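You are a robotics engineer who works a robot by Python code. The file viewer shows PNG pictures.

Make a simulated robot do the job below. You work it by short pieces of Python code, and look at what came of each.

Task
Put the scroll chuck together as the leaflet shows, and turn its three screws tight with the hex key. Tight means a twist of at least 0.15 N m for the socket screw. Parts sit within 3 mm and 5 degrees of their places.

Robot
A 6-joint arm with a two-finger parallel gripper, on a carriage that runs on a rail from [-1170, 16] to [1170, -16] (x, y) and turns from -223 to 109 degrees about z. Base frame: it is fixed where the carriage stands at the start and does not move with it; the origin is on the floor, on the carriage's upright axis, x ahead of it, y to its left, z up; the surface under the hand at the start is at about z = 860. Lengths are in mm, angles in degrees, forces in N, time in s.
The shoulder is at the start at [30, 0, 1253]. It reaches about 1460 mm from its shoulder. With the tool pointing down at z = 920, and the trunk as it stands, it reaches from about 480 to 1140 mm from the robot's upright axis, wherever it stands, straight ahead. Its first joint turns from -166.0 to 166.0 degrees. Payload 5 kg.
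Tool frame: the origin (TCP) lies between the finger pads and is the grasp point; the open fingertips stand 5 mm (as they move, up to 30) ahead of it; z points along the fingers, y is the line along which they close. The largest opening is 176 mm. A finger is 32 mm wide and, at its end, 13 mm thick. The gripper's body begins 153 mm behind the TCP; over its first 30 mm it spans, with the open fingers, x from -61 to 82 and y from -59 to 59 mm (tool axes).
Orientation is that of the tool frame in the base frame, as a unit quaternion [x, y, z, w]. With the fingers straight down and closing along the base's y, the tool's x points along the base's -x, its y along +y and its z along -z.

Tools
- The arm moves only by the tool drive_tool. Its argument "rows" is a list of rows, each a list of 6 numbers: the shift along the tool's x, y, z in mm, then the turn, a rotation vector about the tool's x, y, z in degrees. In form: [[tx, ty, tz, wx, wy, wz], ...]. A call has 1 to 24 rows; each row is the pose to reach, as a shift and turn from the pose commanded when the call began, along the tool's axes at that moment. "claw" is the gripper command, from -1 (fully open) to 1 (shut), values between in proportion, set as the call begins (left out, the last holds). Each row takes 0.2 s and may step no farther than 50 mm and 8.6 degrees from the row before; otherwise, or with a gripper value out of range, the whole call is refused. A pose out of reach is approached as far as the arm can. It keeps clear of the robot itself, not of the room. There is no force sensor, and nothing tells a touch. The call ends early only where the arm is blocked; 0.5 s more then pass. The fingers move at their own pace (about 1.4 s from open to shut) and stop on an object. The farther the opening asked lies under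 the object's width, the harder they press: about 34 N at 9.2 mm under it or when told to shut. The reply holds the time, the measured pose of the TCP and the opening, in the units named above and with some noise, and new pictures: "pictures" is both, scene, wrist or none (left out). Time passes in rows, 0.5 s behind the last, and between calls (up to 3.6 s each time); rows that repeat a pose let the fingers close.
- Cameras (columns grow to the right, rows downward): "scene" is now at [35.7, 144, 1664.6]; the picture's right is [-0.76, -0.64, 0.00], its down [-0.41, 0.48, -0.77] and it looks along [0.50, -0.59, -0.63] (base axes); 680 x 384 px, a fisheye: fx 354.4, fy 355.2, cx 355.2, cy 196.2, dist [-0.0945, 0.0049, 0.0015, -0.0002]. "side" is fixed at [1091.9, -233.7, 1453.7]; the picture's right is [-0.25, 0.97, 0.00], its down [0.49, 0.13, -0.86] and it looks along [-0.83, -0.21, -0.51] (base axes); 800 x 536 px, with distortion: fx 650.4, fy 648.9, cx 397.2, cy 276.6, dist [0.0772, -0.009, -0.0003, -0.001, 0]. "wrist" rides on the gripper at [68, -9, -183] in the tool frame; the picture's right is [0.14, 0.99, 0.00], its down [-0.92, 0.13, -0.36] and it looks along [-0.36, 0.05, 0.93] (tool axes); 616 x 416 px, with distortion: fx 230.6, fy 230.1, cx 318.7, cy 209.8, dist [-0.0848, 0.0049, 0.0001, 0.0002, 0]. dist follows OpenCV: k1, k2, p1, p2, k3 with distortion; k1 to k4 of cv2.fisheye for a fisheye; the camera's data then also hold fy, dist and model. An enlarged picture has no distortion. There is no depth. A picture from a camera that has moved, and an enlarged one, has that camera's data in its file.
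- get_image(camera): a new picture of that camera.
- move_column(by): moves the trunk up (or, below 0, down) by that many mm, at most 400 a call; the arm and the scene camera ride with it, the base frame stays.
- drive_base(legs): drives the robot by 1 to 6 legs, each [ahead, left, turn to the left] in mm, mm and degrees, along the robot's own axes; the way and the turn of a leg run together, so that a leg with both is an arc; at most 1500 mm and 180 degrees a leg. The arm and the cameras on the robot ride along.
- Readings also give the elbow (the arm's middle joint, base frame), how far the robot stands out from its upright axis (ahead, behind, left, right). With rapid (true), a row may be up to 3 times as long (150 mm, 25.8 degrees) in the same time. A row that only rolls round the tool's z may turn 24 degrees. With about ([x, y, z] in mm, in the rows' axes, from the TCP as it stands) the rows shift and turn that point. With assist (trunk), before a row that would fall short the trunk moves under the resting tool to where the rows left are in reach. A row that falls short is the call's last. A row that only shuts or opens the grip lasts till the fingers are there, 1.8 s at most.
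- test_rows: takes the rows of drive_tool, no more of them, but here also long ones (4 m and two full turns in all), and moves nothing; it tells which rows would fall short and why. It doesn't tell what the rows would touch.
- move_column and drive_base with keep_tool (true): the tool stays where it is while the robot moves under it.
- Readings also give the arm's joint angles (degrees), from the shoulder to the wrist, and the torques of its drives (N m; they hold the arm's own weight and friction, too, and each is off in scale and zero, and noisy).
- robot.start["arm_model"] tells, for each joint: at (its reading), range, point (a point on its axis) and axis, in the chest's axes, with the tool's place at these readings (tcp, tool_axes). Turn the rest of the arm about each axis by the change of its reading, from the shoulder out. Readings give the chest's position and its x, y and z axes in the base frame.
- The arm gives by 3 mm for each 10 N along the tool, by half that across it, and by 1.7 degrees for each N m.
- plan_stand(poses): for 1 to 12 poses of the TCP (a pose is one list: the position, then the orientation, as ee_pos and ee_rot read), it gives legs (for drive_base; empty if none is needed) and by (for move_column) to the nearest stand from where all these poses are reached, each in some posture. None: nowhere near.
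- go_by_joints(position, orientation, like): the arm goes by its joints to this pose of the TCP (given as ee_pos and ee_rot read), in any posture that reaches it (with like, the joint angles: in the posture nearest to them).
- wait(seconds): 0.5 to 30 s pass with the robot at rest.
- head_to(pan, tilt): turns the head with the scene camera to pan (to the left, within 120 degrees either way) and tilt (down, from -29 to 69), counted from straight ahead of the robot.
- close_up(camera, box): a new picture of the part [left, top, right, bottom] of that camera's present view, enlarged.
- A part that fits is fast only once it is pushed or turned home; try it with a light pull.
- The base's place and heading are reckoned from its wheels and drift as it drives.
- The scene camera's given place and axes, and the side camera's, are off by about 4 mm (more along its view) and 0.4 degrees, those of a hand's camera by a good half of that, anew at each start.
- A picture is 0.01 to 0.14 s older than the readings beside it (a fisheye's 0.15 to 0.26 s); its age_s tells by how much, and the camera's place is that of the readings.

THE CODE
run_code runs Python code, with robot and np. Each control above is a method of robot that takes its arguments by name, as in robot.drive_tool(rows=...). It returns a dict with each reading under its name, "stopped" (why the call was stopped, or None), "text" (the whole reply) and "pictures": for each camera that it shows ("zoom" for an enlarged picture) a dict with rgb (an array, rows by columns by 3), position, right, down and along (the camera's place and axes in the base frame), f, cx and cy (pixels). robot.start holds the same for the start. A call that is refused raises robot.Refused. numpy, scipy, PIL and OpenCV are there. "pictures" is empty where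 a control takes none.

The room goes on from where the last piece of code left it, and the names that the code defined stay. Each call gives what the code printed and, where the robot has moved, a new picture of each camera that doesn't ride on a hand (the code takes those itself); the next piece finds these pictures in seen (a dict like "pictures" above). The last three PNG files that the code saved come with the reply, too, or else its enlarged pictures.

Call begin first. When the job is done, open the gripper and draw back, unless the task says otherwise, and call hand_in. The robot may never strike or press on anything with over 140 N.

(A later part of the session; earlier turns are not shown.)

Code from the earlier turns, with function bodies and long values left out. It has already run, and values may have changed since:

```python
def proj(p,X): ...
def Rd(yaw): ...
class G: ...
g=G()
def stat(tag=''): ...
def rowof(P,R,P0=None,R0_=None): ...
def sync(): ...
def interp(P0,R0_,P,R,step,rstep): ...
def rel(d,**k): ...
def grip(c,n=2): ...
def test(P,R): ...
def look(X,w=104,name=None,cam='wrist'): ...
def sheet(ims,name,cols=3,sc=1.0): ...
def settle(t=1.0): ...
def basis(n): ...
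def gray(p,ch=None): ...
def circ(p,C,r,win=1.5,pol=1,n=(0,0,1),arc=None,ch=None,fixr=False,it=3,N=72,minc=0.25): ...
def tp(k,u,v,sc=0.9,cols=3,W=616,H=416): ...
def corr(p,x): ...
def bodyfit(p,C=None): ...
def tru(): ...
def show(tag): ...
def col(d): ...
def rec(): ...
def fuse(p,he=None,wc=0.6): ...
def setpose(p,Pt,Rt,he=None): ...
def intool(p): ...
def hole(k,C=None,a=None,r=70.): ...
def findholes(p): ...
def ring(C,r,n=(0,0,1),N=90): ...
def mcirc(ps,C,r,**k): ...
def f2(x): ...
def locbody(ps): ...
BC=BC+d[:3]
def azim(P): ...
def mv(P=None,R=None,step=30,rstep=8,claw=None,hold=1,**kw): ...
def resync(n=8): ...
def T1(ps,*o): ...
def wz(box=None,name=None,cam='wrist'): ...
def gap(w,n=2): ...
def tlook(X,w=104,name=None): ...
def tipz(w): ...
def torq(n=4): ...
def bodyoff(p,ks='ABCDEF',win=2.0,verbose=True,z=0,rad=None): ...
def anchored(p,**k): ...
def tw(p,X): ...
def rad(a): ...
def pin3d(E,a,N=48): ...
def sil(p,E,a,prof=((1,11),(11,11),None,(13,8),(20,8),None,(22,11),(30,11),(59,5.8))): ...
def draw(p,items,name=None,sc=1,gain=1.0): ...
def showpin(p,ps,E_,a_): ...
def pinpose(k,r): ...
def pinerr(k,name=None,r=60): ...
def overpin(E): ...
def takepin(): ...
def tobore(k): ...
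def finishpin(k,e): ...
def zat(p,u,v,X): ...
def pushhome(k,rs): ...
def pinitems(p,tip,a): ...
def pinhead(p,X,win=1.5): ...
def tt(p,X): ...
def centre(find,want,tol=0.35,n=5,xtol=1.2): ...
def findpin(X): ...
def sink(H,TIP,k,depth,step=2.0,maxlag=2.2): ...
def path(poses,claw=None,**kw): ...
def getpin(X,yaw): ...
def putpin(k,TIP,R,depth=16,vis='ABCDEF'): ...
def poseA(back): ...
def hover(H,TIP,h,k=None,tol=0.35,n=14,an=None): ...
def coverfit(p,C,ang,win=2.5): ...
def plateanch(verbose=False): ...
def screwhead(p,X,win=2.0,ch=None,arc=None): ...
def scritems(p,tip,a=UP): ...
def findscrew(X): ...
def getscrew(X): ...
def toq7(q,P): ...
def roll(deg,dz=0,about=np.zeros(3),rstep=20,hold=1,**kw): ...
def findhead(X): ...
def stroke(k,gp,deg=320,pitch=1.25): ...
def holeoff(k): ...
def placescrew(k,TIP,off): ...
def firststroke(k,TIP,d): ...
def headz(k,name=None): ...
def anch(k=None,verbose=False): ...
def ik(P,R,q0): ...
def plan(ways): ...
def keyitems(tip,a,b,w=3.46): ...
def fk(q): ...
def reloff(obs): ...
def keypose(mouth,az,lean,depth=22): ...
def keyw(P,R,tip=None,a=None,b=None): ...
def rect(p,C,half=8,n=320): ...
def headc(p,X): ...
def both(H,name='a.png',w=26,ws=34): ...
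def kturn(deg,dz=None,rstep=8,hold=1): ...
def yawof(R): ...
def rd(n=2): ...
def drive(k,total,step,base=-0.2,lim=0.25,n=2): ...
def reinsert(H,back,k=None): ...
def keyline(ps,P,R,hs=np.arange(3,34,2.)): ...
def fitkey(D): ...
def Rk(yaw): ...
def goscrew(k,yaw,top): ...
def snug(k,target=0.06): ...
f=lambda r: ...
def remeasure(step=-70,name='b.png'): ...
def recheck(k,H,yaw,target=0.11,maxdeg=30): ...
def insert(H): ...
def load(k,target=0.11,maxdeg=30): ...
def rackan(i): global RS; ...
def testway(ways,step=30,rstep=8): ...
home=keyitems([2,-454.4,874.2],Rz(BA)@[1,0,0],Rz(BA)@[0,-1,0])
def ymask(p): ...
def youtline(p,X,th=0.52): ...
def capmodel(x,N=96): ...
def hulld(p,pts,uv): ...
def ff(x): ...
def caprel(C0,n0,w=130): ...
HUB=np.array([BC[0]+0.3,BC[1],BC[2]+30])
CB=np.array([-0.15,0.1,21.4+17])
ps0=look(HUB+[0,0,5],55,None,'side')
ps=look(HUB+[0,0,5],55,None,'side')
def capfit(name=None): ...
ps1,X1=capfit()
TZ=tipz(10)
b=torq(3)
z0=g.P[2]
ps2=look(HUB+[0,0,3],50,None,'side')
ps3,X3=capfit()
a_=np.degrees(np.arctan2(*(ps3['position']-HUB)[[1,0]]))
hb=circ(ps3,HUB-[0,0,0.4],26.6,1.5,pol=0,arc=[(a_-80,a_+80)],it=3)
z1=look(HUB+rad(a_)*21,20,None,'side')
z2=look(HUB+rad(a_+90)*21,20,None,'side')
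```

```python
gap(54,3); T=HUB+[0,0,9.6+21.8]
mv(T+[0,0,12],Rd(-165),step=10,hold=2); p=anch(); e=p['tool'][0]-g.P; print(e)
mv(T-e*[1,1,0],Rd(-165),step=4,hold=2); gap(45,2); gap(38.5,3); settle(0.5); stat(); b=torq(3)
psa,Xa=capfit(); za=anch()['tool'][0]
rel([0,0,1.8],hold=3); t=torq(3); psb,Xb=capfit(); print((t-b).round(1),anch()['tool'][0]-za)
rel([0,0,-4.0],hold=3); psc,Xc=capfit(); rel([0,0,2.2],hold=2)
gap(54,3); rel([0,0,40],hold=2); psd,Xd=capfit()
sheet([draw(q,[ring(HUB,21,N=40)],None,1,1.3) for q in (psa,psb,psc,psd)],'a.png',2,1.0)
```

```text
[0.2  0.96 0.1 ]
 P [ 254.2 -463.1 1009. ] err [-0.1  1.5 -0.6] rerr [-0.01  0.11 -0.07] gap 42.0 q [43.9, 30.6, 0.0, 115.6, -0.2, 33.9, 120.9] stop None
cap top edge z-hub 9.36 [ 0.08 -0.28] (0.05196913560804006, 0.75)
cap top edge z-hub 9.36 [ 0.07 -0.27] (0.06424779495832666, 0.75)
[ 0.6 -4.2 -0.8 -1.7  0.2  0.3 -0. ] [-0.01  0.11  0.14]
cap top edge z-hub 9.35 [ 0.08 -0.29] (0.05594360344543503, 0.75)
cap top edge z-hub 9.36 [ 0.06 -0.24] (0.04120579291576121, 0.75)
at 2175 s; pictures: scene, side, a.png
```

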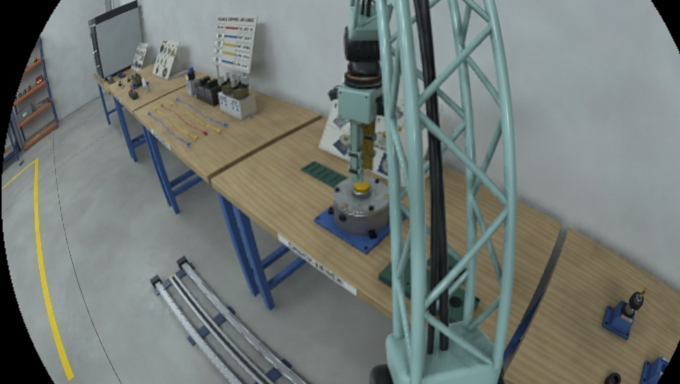

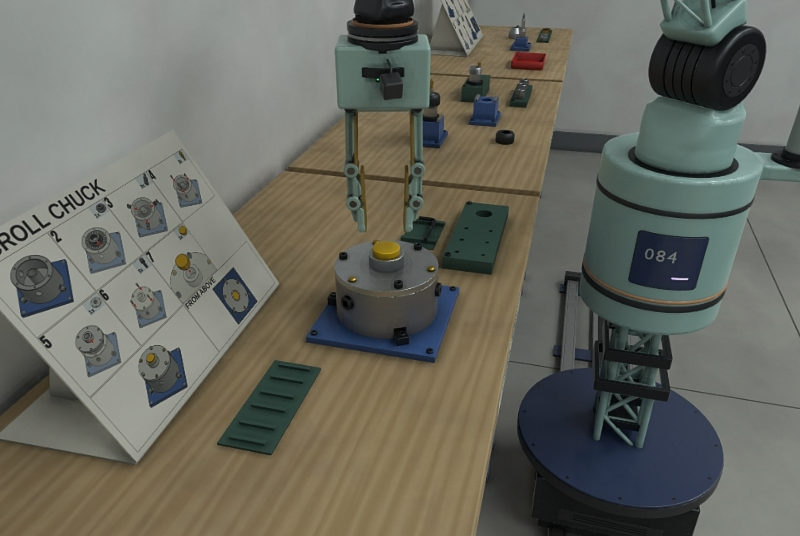

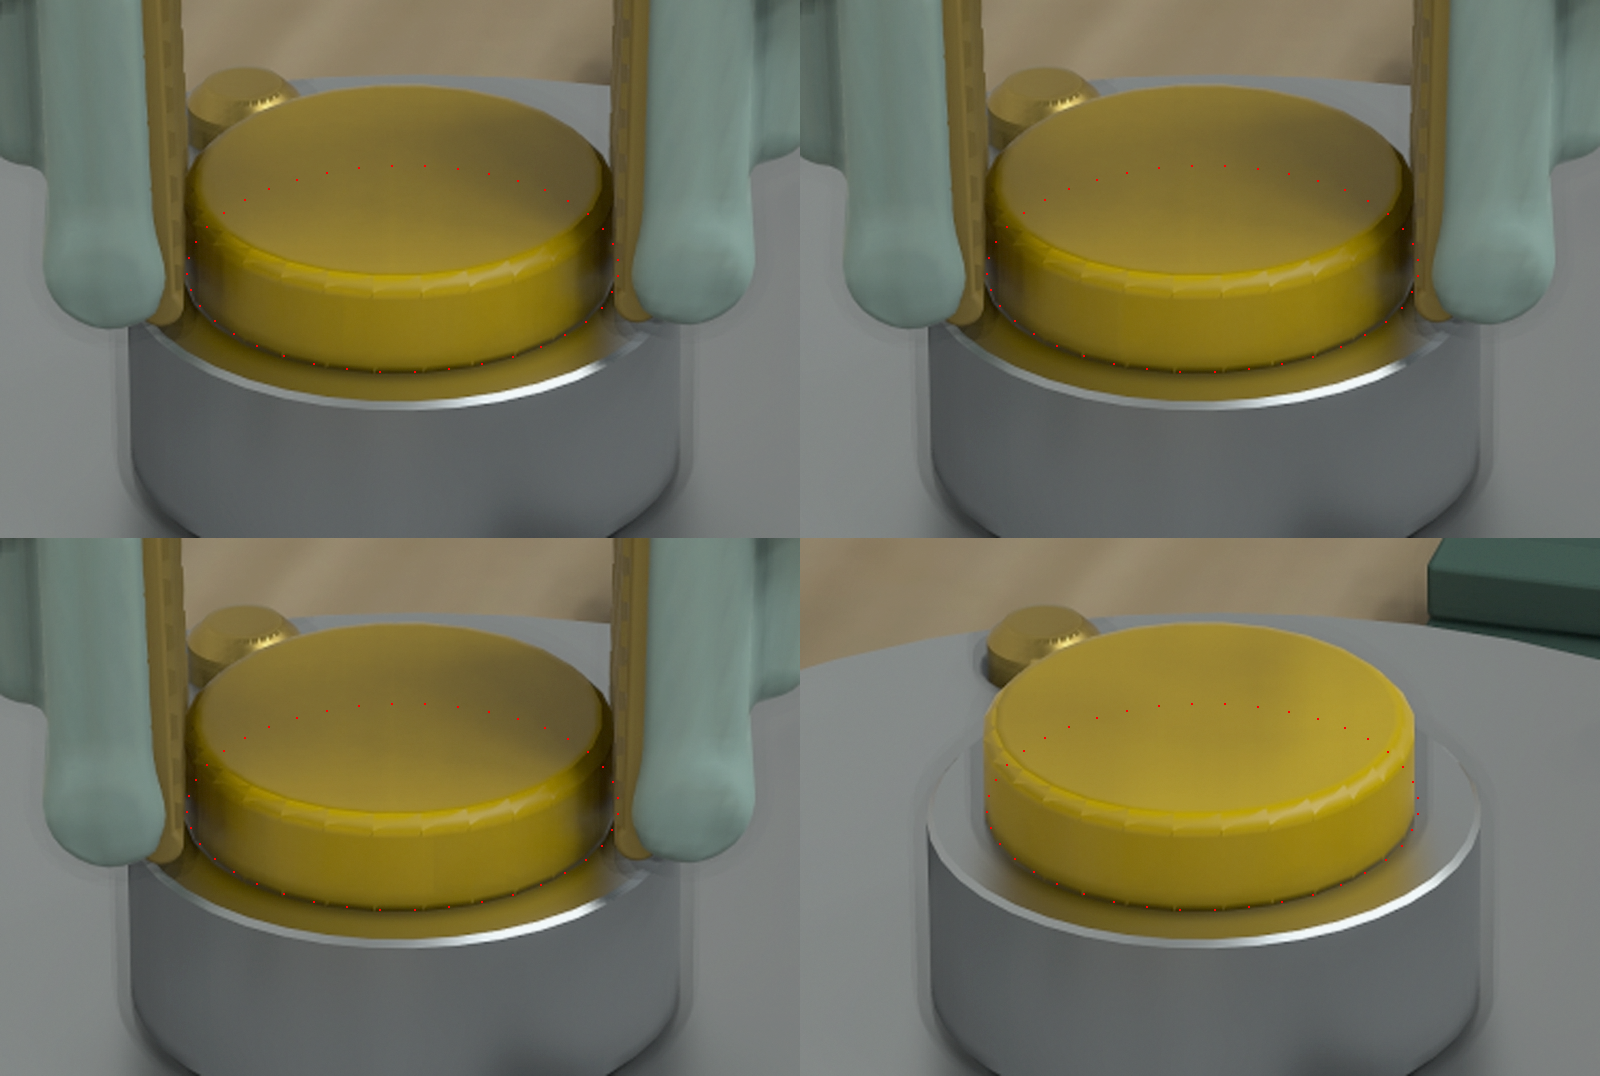

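```python
rel([0,0,60],hold=0); grip(-1,2)
mv([BC[0]-66,BC[1]-10,1130],Rd(-165),step=25,hold=3); settle(0.5)
top=look(BC,230)
mv([100,-400,1200],Rd(-165),step=30,hold=2); settle(1.0); stat()
for k in 'AE': headz(k)
s1=look(BC-[0,0,25],190,None,'side'); s2=look(np.array([-20,-420,875.]),150,None,'side'); sc=look(BC-[0,0,35],120,None,'scene')
sheet([draw(top,[],None,1,1.2),draw(s1,[],None,1,1.3),draw(s2,home,None,1,1.3),draw(sc,[],None,1,1.2)],'a.png',2,1.1)
```

```text
P [  99.7 -398.7 1198.4] err [-0.3  1.3 -1.6] rerr [-0.13  0.1  -0.05] gap 176.1 q [50.8, 7.8, 0.0, 123.6, 0.0, 48.5, 113.8] stop None
A gap under head -0.57 side off [-0.03  0.08] (0.05731076423763515, 1.0)
E gap under head -0.54 side off [-0.04  0.17] (0.06010609706924264, 1.0)
at 2182 s; pictures: scene, side, a.png
```

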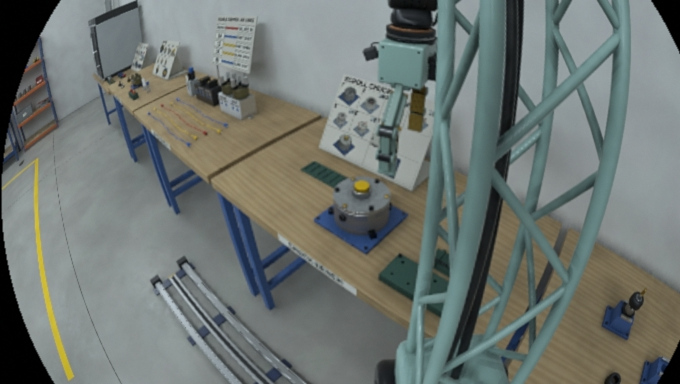

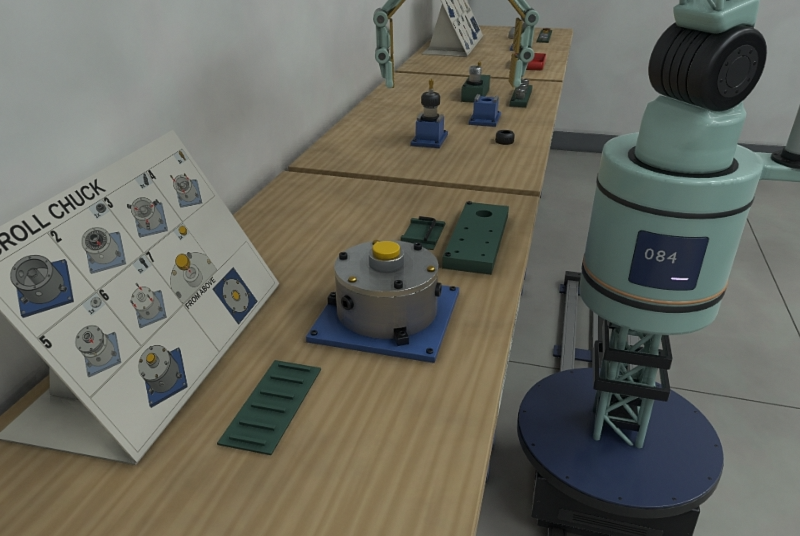

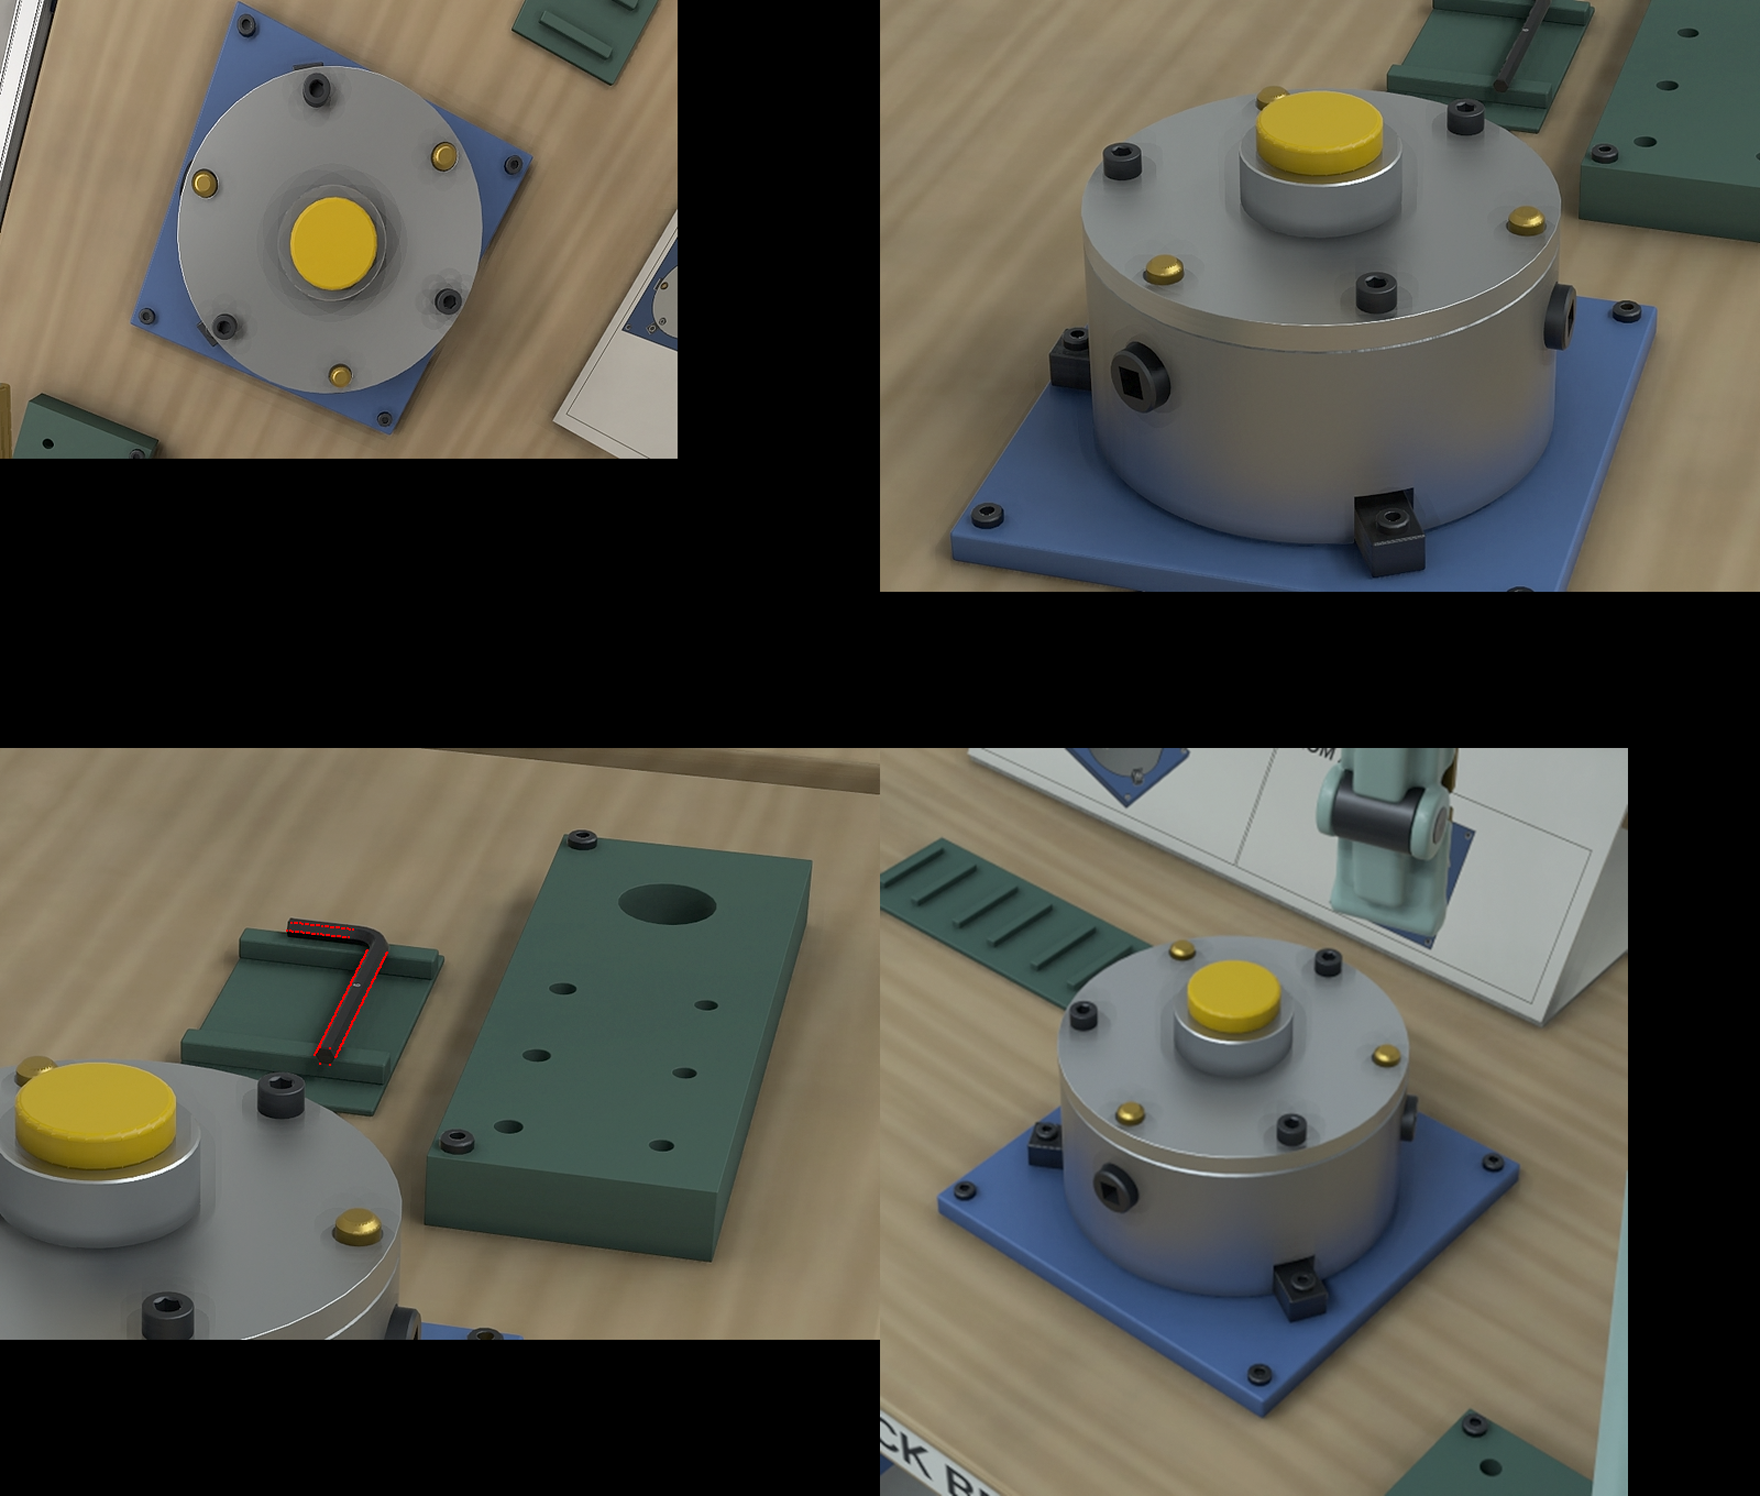

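```python
st=robot.start['pictures']; print(st.keys())
now=robot.get_image(camera='side')['pictures']['side']['rgb']
if 'side' in st:
    a=st['side']['rgb']; sheet([a[20:470,150:620],now[20:470,150:620]],'a.png',2,1.9)
```

```text
dict_keys(['scene', 'wrist', 'side'])
at 2182 s; pictures: a.png
```

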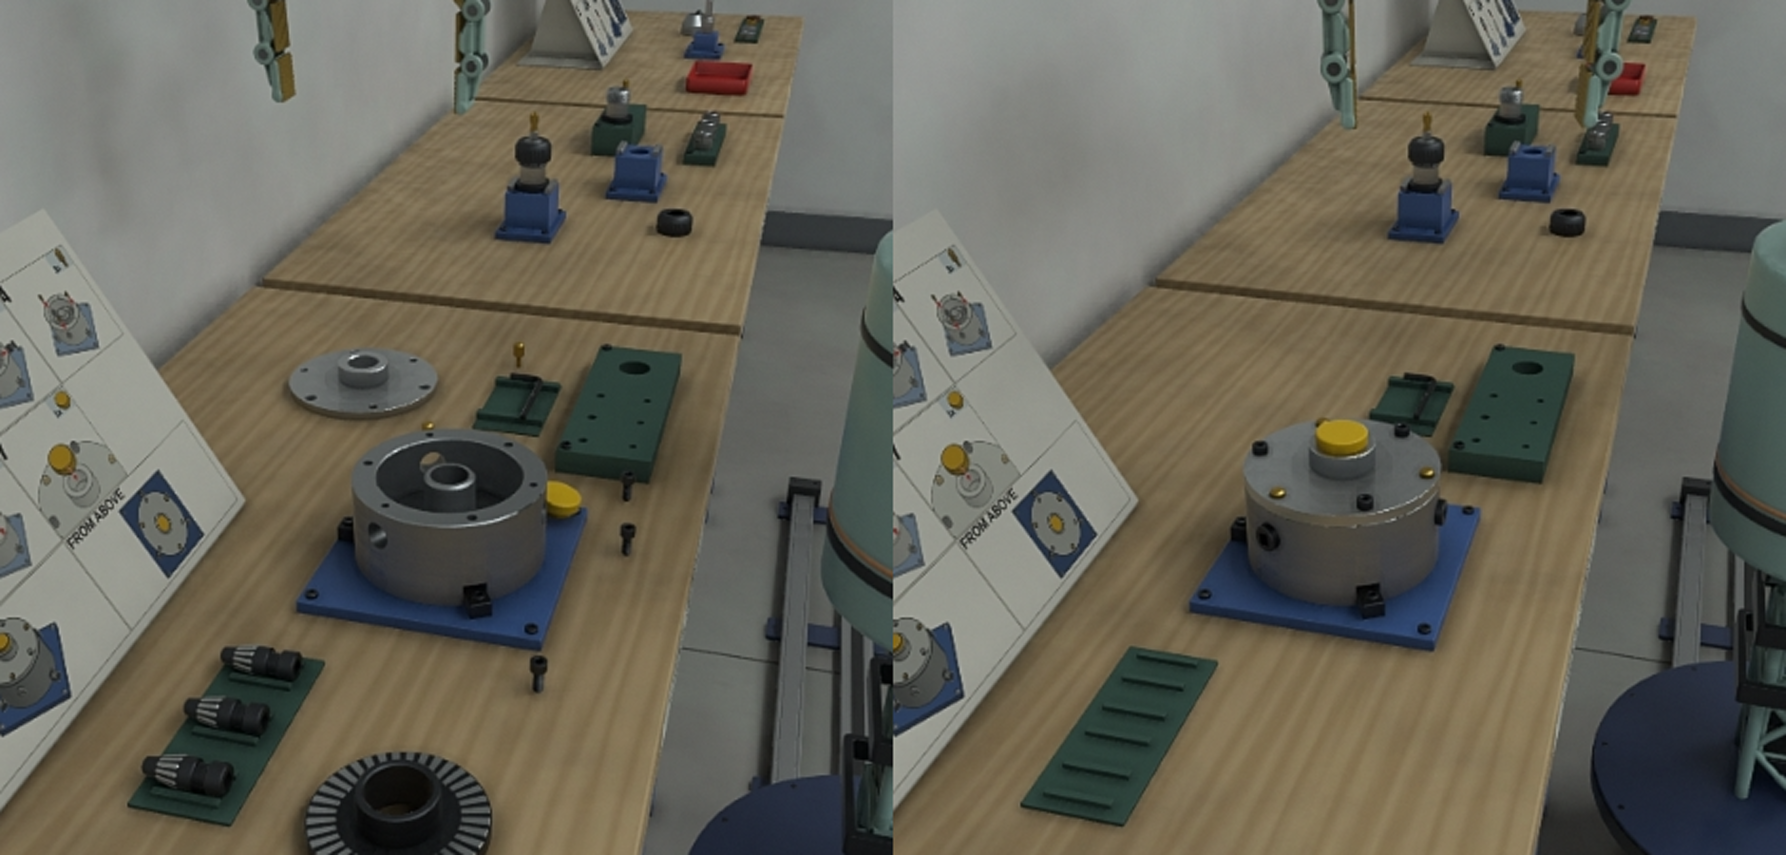

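Request:
hand_in()

```text
Handed in.
```

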